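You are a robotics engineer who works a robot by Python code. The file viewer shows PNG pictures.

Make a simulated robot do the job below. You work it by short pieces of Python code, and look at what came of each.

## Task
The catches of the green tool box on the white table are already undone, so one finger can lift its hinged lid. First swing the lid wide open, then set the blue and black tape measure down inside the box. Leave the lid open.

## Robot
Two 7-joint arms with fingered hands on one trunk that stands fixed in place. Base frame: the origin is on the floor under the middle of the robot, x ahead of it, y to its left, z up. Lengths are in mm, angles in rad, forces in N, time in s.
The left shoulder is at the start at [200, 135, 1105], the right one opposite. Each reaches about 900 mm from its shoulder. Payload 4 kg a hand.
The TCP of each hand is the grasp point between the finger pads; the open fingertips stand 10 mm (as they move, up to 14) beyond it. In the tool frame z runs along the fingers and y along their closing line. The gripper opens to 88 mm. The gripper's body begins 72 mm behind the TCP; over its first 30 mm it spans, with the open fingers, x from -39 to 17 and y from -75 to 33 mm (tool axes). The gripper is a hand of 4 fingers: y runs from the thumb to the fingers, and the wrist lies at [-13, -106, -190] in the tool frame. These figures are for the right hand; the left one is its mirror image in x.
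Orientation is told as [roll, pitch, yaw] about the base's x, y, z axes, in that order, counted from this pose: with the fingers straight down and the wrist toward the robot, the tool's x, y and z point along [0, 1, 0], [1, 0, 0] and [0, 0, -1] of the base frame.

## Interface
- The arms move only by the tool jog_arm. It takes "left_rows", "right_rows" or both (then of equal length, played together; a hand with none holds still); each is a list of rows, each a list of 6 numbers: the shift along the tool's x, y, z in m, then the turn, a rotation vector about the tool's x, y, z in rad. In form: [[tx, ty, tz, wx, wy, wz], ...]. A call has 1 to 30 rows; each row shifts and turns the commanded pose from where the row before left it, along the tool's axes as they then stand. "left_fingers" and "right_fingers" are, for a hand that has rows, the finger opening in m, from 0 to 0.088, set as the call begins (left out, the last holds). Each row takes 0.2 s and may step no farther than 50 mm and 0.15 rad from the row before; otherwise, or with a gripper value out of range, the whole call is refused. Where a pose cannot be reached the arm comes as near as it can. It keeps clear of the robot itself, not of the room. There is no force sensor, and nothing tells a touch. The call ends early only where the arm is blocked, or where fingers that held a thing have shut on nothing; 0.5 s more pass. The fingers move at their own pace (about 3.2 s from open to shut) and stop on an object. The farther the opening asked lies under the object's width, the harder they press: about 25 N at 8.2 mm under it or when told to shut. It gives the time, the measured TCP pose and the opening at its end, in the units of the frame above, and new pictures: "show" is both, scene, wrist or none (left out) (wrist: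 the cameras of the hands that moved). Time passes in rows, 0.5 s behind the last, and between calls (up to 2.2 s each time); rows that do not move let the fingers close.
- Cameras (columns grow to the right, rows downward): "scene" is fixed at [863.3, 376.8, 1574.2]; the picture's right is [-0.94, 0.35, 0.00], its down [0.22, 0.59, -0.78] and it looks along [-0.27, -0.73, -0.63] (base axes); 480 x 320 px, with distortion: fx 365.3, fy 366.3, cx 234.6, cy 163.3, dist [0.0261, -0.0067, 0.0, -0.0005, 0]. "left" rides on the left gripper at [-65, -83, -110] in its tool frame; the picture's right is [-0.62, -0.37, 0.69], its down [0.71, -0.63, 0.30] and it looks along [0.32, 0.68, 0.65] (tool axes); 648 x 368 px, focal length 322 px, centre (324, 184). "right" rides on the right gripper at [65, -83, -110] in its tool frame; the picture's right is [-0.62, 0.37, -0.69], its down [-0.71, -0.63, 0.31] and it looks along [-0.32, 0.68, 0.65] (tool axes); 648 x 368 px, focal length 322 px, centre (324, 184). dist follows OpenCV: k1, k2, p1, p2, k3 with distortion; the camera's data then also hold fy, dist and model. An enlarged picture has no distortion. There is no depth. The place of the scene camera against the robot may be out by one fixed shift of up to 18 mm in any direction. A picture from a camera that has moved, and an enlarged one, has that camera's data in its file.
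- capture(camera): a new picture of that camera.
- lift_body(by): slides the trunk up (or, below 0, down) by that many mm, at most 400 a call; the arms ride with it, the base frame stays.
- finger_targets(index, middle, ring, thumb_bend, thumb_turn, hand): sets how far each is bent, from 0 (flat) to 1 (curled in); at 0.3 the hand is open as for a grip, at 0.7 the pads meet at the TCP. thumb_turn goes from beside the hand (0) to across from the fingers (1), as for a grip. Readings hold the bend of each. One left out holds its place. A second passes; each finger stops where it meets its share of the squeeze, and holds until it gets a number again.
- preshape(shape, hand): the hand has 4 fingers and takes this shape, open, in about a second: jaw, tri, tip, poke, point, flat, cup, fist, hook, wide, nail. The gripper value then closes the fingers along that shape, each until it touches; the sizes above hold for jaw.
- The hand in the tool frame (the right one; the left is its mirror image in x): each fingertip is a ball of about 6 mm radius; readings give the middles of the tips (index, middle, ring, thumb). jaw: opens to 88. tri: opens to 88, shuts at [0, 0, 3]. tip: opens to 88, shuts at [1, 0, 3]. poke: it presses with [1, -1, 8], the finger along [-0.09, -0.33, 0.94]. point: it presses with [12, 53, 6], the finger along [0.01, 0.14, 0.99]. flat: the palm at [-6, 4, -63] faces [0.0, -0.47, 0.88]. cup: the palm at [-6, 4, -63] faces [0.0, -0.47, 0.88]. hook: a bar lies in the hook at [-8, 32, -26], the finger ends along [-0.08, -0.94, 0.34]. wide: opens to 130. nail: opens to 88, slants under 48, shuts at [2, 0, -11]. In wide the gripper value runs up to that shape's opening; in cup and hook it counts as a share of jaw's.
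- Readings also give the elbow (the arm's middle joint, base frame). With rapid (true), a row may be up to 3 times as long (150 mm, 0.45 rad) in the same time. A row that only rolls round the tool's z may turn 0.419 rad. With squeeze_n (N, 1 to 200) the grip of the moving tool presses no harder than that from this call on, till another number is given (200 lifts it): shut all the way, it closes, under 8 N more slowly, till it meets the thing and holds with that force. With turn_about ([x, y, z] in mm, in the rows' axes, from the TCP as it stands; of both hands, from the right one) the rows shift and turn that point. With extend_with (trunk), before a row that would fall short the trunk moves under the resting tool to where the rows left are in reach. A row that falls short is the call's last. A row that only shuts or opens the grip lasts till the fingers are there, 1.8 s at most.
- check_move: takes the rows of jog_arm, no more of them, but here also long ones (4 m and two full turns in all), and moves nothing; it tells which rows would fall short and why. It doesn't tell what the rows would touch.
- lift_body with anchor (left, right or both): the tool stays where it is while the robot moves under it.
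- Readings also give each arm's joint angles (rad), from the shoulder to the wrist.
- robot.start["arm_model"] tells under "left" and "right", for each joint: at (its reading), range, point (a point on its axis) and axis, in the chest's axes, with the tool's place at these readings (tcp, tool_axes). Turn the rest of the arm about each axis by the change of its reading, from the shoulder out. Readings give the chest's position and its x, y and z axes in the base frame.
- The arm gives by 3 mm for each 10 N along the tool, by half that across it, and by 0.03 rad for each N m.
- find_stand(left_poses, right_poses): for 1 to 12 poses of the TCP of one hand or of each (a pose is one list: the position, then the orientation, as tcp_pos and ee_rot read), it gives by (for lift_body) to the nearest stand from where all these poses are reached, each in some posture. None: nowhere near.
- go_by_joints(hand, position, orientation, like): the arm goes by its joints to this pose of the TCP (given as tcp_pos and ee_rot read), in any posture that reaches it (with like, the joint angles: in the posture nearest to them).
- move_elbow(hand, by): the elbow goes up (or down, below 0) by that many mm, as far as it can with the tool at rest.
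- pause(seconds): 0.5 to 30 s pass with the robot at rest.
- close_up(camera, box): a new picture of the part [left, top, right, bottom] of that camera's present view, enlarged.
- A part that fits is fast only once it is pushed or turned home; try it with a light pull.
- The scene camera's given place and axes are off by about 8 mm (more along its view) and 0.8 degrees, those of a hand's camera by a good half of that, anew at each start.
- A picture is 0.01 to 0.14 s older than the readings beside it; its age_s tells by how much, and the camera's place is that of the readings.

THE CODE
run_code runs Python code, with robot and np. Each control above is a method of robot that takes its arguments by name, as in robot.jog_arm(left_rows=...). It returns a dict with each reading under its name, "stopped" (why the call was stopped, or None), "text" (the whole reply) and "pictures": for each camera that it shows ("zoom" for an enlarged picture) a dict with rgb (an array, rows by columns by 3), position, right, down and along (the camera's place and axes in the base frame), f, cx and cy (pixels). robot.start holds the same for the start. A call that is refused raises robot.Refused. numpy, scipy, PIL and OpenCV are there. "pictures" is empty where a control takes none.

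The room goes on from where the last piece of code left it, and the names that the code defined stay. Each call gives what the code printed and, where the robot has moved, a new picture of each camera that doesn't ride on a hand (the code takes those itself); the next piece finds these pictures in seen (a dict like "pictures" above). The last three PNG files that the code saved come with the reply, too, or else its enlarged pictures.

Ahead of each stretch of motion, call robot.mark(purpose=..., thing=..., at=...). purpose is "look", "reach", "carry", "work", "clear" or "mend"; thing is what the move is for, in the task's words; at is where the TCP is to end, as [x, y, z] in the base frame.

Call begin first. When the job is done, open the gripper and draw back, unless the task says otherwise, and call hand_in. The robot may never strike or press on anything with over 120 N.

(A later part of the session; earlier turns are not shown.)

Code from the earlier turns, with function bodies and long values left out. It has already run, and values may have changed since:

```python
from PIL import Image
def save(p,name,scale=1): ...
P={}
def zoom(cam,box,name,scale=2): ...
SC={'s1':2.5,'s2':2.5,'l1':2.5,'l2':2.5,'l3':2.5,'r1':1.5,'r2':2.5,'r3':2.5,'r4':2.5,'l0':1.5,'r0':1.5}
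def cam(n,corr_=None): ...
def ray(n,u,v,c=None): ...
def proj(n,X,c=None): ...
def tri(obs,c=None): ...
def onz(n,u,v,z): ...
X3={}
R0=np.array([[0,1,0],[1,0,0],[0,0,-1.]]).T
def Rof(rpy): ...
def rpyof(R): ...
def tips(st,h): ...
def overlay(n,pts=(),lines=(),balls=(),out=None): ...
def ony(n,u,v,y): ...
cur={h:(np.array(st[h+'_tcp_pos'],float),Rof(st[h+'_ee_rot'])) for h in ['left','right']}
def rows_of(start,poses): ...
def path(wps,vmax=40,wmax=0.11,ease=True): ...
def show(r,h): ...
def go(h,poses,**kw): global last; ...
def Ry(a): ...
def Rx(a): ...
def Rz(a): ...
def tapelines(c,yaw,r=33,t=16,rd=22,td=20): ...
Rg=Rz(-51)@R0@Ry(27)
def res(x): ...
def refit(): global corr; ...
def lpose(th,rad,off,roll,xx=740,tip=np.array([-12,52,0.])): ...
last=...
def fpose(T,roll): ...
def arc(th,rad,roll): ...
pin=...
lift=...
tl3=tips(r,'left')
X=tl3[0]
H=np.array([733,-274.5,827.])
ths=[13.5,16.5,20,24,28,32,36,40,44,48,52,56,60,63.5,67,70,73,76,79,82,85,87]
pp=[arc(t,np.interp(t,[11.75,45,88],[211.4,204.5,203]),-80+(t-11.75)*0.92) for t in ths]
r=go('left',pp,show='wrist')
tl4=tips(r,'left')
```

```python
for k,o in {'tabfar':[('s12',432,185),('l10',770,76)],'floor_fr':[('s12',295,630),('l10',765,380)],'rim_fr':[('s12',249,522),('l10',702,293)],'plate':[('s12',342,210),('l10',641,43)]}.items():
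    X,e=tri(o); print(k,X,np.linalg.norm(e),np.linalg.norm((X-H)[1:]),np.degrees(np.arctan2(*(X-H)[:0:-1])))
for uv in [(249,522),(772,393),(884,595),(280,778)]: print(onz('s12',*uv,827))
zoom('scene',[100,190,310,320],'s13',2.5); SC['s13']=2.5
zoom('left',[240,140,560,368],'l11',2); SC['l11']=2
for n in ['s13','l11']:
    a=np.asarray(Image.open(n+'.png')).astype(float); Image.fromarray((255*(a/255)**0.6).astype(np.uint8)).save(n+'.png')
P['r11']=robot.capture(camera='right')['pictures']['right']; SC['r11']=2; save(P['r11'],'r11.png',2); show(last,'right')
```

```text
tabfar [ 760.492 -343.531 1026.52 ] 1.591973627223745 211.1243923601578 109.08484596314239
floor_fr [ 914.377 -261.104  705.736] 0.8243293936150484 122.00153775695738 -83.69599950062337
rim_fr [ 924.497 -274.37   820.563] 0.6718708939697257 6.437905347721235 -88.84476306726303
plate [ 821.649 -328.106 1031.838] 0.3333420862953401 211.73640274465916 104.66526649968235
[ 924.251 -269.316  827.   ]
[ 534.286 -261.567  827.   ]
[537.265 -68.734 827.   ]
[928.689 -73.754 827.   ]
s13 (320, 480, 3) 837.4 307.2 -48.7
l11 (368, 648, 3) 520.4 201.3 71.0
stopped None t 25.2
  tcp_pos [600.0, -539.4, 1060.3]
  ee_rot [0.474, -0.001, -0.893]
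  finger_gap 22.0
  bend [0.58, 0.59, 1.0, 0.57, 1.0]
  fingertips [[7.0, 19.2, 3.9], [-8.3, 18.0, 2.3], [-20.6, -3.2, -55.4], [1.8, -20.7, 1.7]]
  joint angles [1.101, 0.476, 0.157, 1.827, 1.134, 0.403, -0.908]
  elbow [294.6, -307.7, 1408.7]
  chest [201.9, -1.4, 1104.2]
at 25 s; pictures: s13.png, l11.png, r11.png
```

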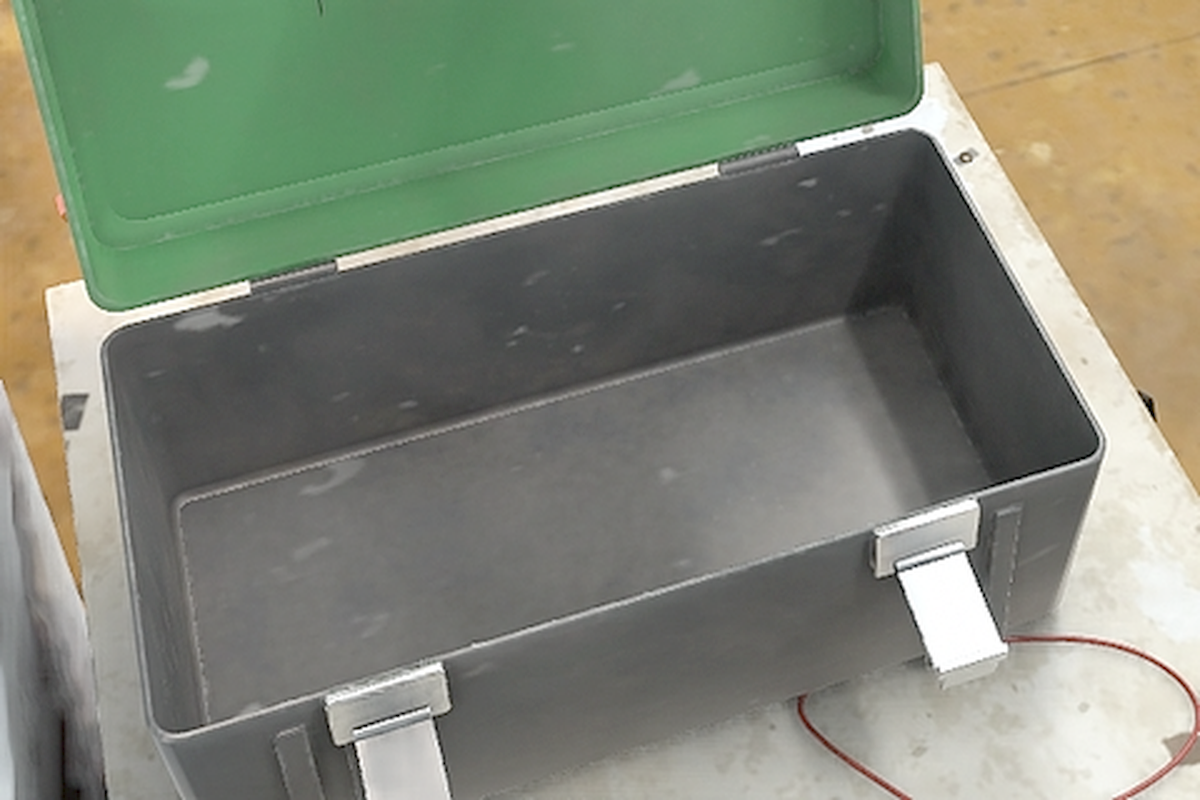

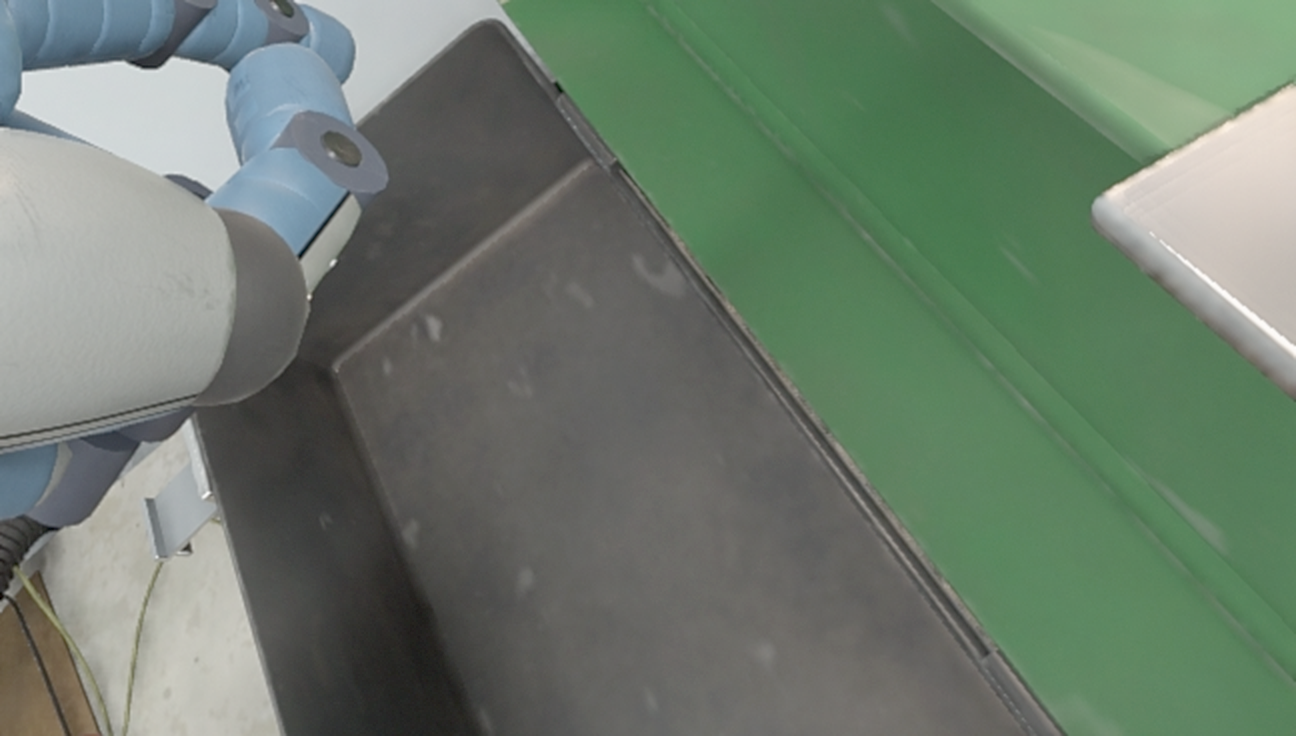

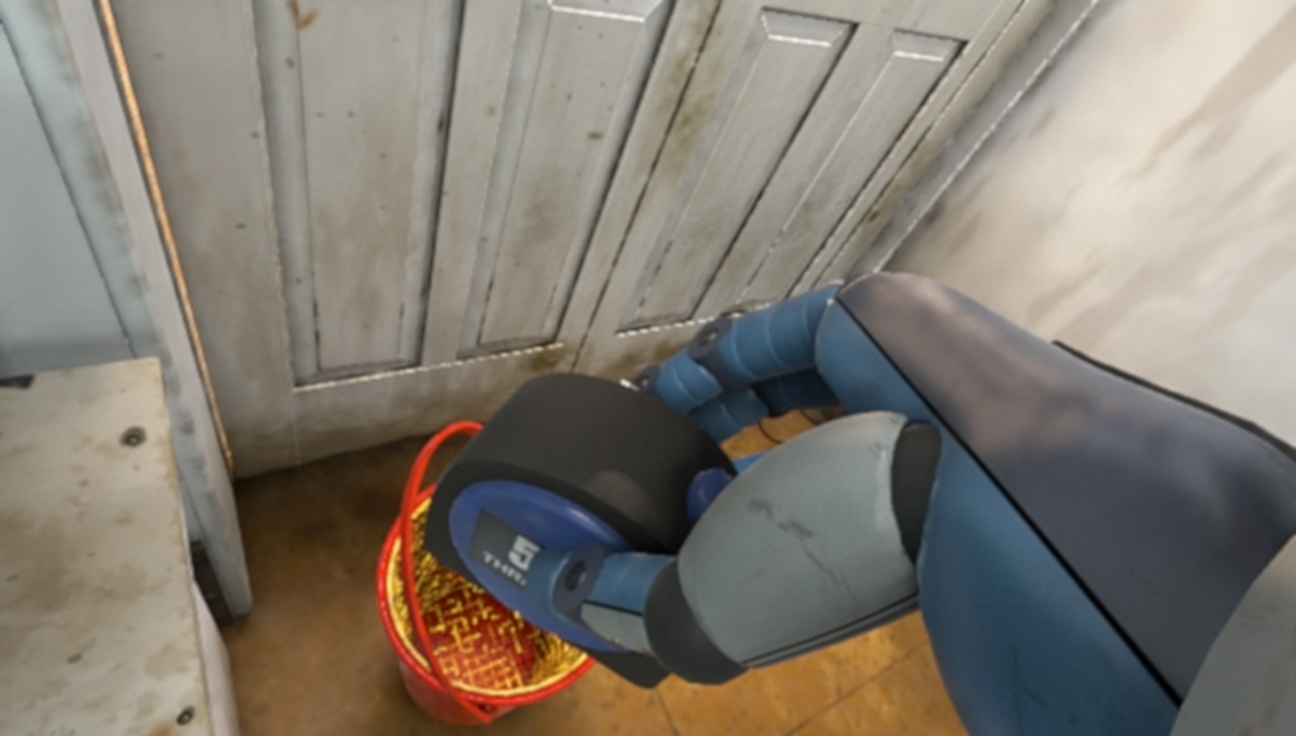

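```python
for o in [[('s13',668,475),('l11',765,653)],[('s13',312,548),('l11',578,293)],[('s13',372,627),('l11',520,384)]]:
    X,e=tri(o); print(X,np.linalg.norm(e))
lend=np.array([570,130,1150.])
pl=path([cur['left'],(lend,R0)],44)
place=np.array([745,-168,746.])
pr=path([cur['right'],(np.array([640,-440,1113.]),Rg),(np.array([700,-290,1120.]),Rg),(np.array([738,-185,1050.]),Rg),(np.array([745,-168,900.]),Rg),(place+[0,0,18],Rg)],38)
print(len(pr),robot.check_move(left_rows=rows_of(cur['left'],pl))['text'])
print(np.array([p for p,_ in pr]).round(0))
robot.mark(purpose='clear',thing='lid of the green tool box',at=[float(v) for v in lend])
r=go('left',pl)
c=robot.check_move(right_rows=rows_of(cur['right'],pr+[(place,Rg)]))['text']; print(c)
if r['stopped'] is None and 'every row is in reach' in c:
    robot.mark(purpose='carry',thing='blue and black tape measure',at=[float(v) for v in place])
    r=go('right',pr,show='wrist')
    P['r12']=r['pictures']['right']; SC['r12']=2; save(P['r12'],'r12.png',2)
    zoom('scene',[140,215,290,315],'s14',2.5); SC['s14']=2.5
    for n in ['r12','s14']:
        a=np.asarray(Image.open(n+'.png')).astype(float); Image.fromarray((255*(a/255)**0.65).astype(np.uint8)).save(n+'.png')
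```

```text
[ 689.879 -199.6    703.411] 0.22028753736348347
[ 860.015 -216.999  704.795] 0.8049761461090633
[ 841.885 -168.241  703.452] 0.6527790043102591
21 every row is in reach
left fingertips at the last pose, as now bent (base frame): [[621.0, 119.0, 1151.0], [563.0, 138.0, 1199.0], [561.0, 151.0, 1204.0], [595.0, 115.0, 1174.0]]
[[ 604. -530. 1068.]
 [ 613. -508. 1083.]
 [ 625. -478. 1102.]
 [ 637. -447. 1112.]
 [ 651. -414. 1115.]
 [ 665. -379. 1117.]
 [ 679. -344. 1119.]
 [ 692. -310. 1120.]
 [ 705. -278. 1119.]
 [ 718. -242. 1105.]
 [ 729. -209. 1082.]
 [ 737. -187. 1056.]
 [ 740. -180. 1028.]
 [ 742. -174.  992.]
 [ 744. -170.  953.]
 [ 745. -168.  913.]
 [ 745. -168.  876.]
 [ 745. -168.  840.]
 [ 745. -168.  803.]
 [ 745. -168.  777.]
 [ 745. -168.  764.]]
stopped None t 28.1
  tcp_pos [568.0, 131.0, 1152.3]
  ee_rot [0.0, -0.004, -0.003]
  finger_gap 80.6
  bend [0.3, 1.0, 1.0, 0.98, 0.87]
  fingertips [[-10.7, 51.3, -0.6], [7.4, -6.4, -48.4], [21.1, -8.2, -52.5], [-15.1, 25.3, -23.0]]
  joint angles [-0.71, -0.262, -0.625, 2.281, 2.723, -0.45, -2.773]
  elbow [164.4, 195.3, 1461.9]
  chest [201.6, -1.1, 1103.9]
  aim [ 570.  130. 1150.] [0. 0. 0.]
every row is in reach
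right fingertips at the last pose, as now bent (base frame): [[763.0, -177.0, 746.0], [753.0, -186.0, 741.0], [709.0, -193.0, 786.0], [733.0, -151.0, 746.0]]
stopped None t 32.6
  tcp_pos [743.5, -166.9, 764.1]
  ee_rot [0.472, -0.003, -0.888]
  finger_gap 21.5
  bend [0.58, 0.58, 1.0, 0.57, 1.0]
  fingertips [[7.6, 18.8, 4.2], [-7.2, 19.2, 3.0], [-20.6, -3.2, -55.4], [0.1, -19.5, 1.9]]
  joint angles [-0.063, 1.079, -0.101, 1.981, 0.3, -0.675, 0.792]
  elbow [533.3, -119.3, 1244.4]
  chest [201.3, 0.5, 1104.4]
  aim [ 745. -168.  764.] [ 0.471  0.    -0.89 ]
s14 (320, 480, 3) 1171.7 302.5 -164.1
at 33 s; pictures: scene, r12.png, s14.png
```

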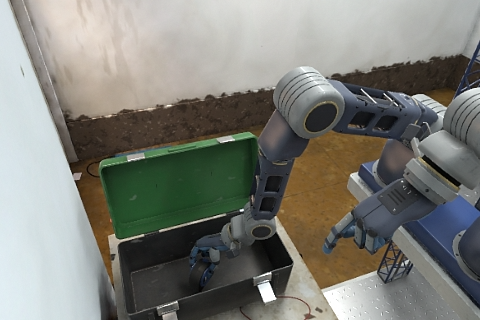

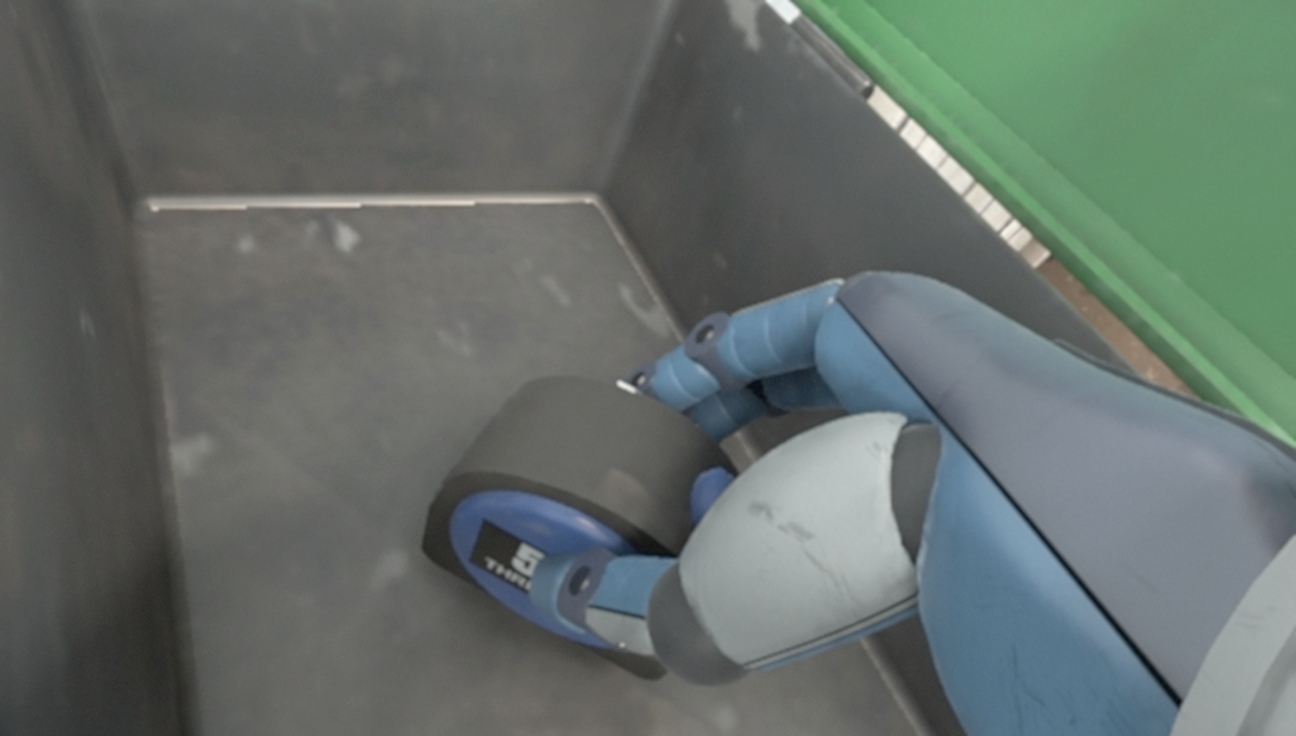

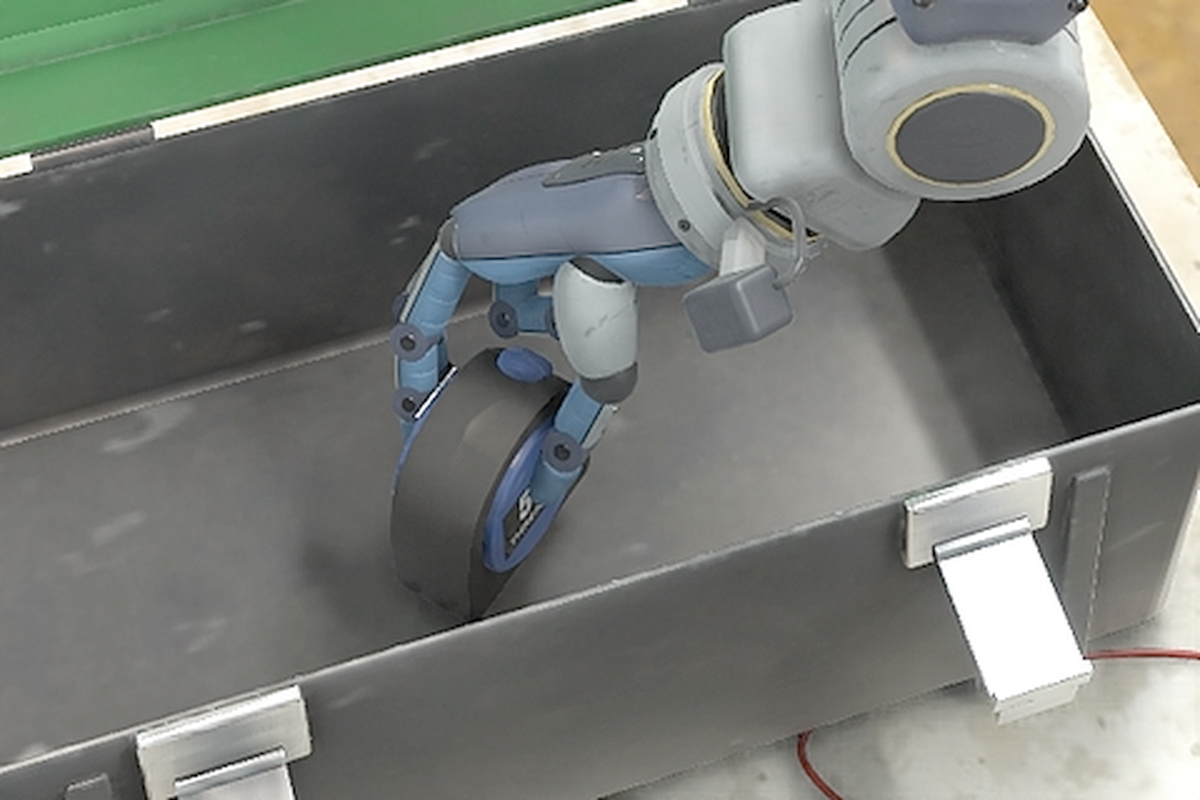

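```python
place=np.array([745,-168,744.4])
robot.mark(purpose='carry',thing='blue and black tape measure',at=[float(v) for v in place])
r=go('right',[(place+[0,0,dz],Rg) for dz in [13,7,3,1,0]])
robot.mark(purpose='clear',thing='blue and black tape measure',at=[640.,-175.,1080.])
r=go('right',[(place,Rg)],right_fingers=0.07,show='wrist')
P['r13']=r['pictures']['right']; SC['r13']=2; save(P['r13'],'r13.png',2)
zoom('scene',[140,215,290,315],'s15',2.5); SC['s15']=2.5
for n in ['r13','s15']:
    a=np.asarray(Image.open(n+'.png')).astype(float); Image.fromarray((255*(a/255)**0.65).astype(np.uint8)).save(n+'.png')
```

```text
stopped None t 33.8
  tcp_pos [745.1, -166.1, 746.6]
  ee_rot [0.474, -0.005, -0.888]
  finger_gap 21.5
  bend [0.58, 0.58, 1.0, 0.57, 1.0]
  fingertips [[8.4, 18.3, 4.2], [-7.2, 19.2, 3.0], [-20.6, -3.2, -55.4], [0.3, -20.8, 1.4]]
  joint angles [-0.068, 1.129, -0.11, 1.948, 0.29, -0.689, 0.813]
  elbow [542.8, -119.3, 1228.0]
  chest [202.4, 1.5, 1104.7]
  aim [ 745.  -168.   744.4] [ 0.471  0.    -0.89 ]
stopped None t 35.1
  tcp_pos [743.7, -167.0, 744.0]
  ee_rot [0.472, -0.003, -0.888]
  finger_gap 70.7
  bend [0.38, 0.38, 0.95, 0.38, 0.99]
  fingertips [[7.3, 41.3, 4.1], [-7.2, 40.9, 3.4], [-21.5, -6.4, -47.3], [0.2, -41.6, 2.8]]
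  joint angles [-0.068, 1.136, -0.11, 1.943, 0.291, -0.689, 0.813]
  elbow [540.7, -118.4, 1224.7]
  chest [202.6, 1.5, 1104.5]
  aim [ 745.  -168.   744.4] [ 0.471  0.    -0.89 ]
s15 (320, 480, 3) 1171.7 302.5 -164.1
at 35 s; pictures: scene, r13.png, s15.png
```

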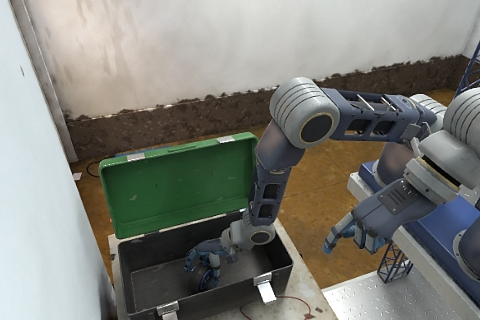

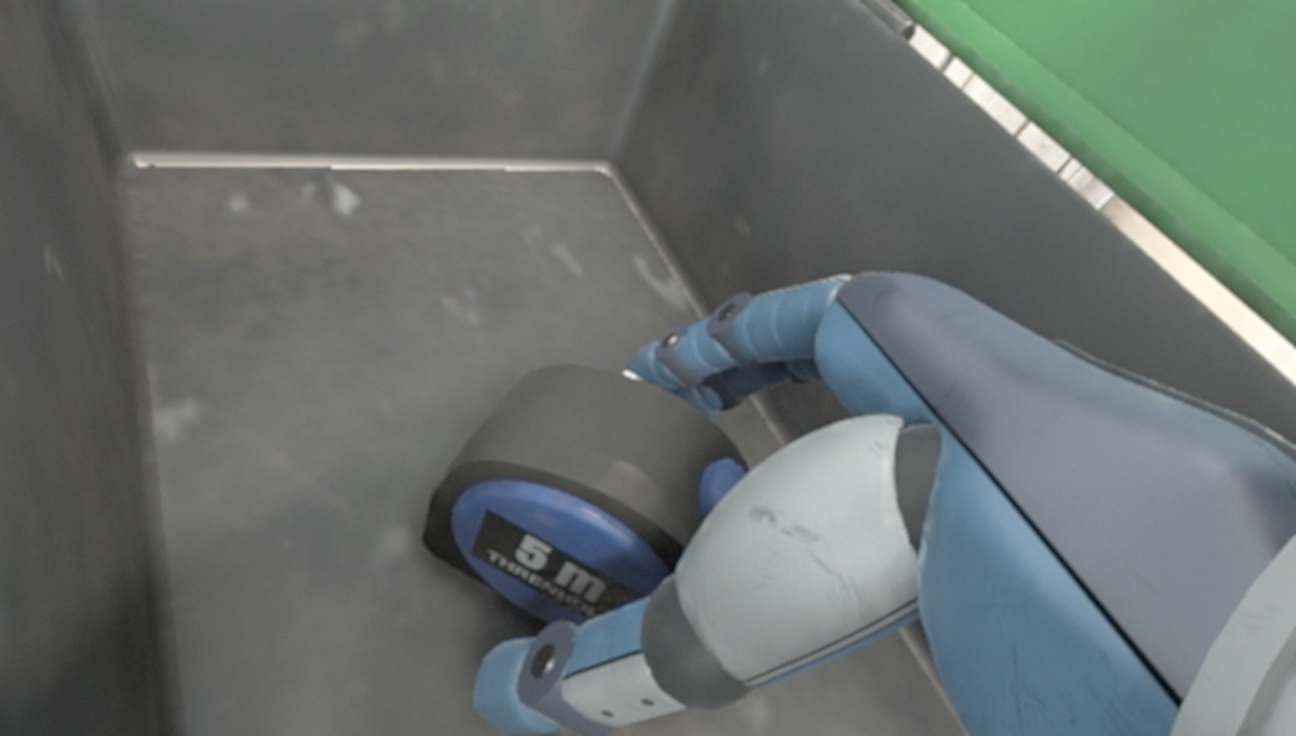

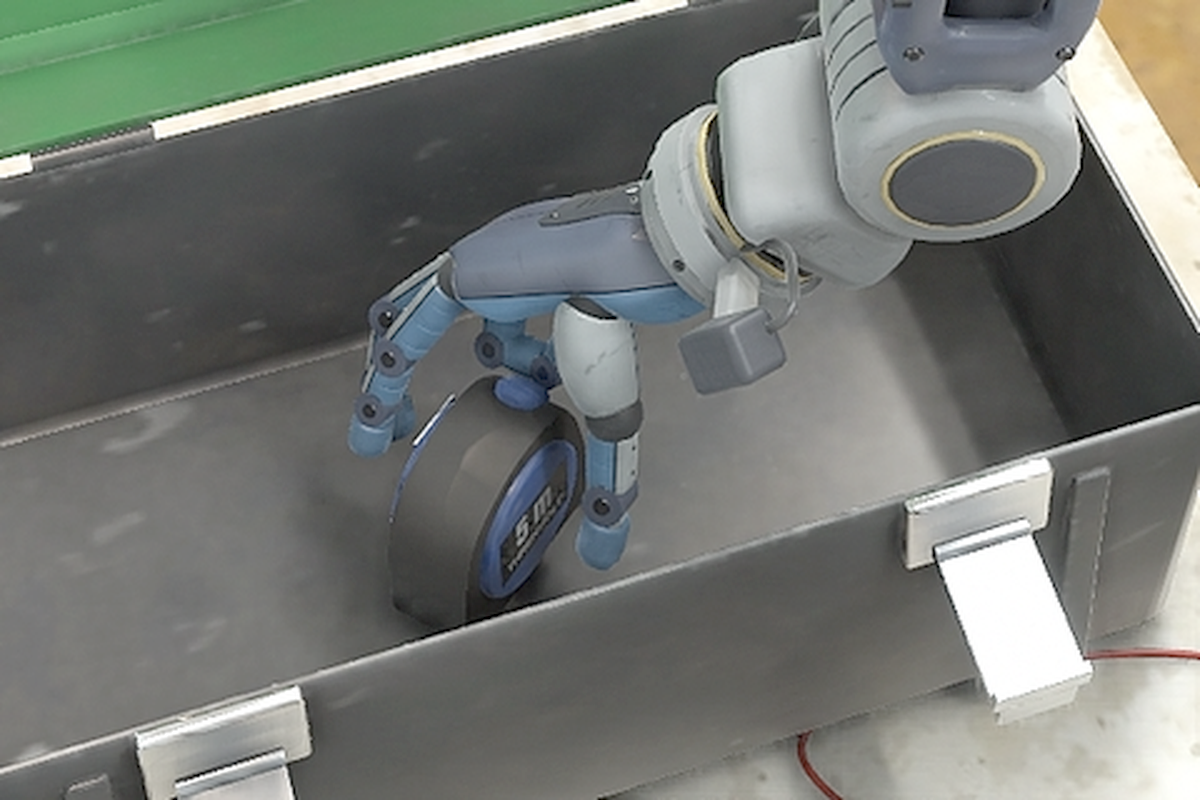

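```python
end=np.array([690,-168,1070.])
pp=path([cur['right'],(place+[-4,-3,70],Rg),(end,Rg)],40)
c=robot.check_move(right_rows=rows_of(cur['right'],pp))['text']; print(c)
robot.mark(purpose='clear',thing='blue and black tape measure',at=[float(v) for v in end])
r=go('right',pp,right_fingers=0.088)
zoom('scene',[50,100,380,320],'s16',2.5); SC['s16']=2.5
a=np.asarray(Image.open('s16.png')).astype(float); Image.fromarray((255*(a/255)**0.75).astype(np.uint8)).save('s16.png')
```

```text
every row is in reach
right fingertips at the last pose, as now bent (base frame): [[722.0, -194.0, 1070.0], [712.0, -203.0, 1065.0], [655.0, -188.0, 1103.0], [664.0, -134.0, 1068.0]]
stopped None t 37.7
  tcp_pos [689.7, -166.7, 1070.7]
  ee_rot [0.472, -0.001, -0.888]
  finger_gap 83.1
  bend [0.3, 0.3, 0.95, 0.33, 0.97]
  fingertips [[6.8, 49.0, 2.4], [-6.7, 51.2, 3.5], [-21.5, -6.4, -47.3], [0.4, -50.4, 0.8]]
  joint angles [-0.691, 0.278, -0.819, 2.224, 0.641, -0.037, 0.375]
  elbow [311.3, -76.9, 1447.4]
  chest [202.3, 1.5, 1104.5]
  aim [ 690. -168. 1070.] [ 0.471  0.    -0.89 ]
s16 (320, 480, 3) 534.5 268.0 92.3
at 38 s; pictures: scene, s16.png
```

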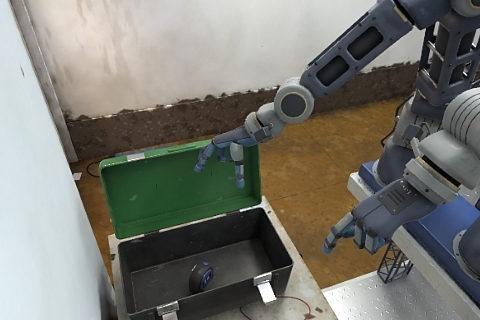

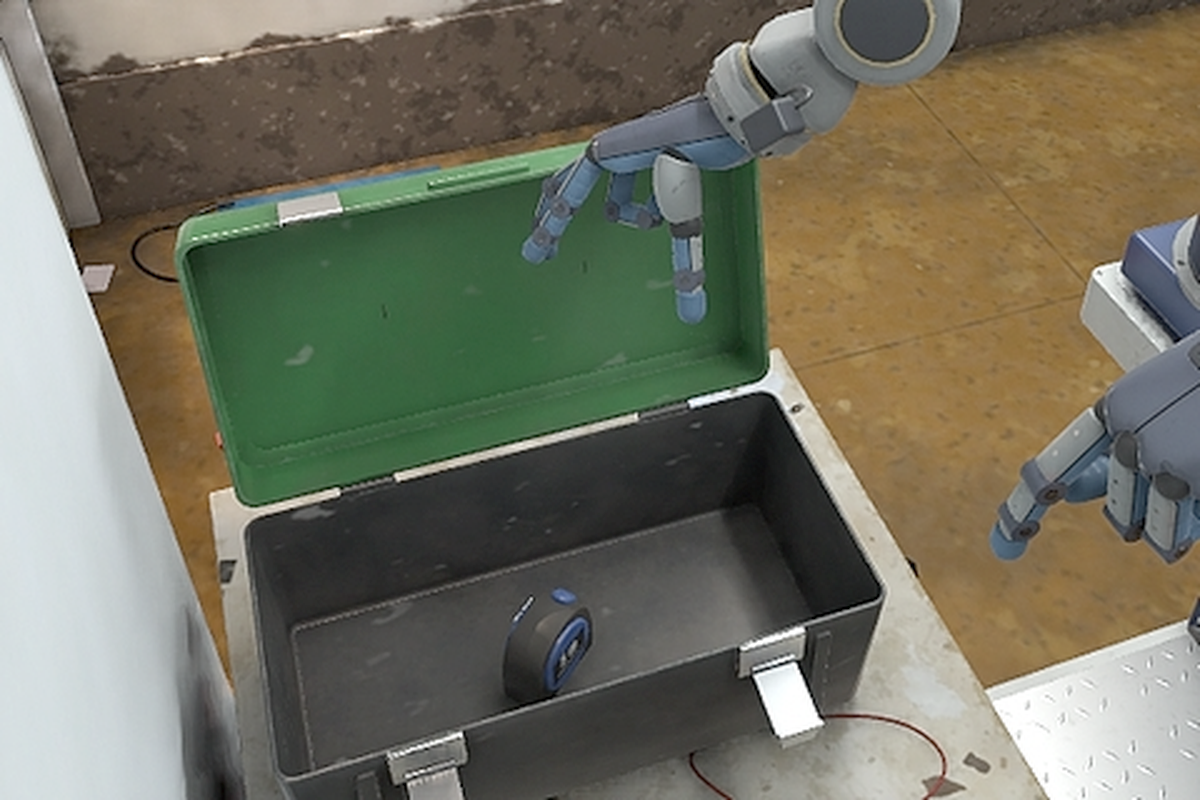

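Request:
hand_in()

```text
Handed in.
```

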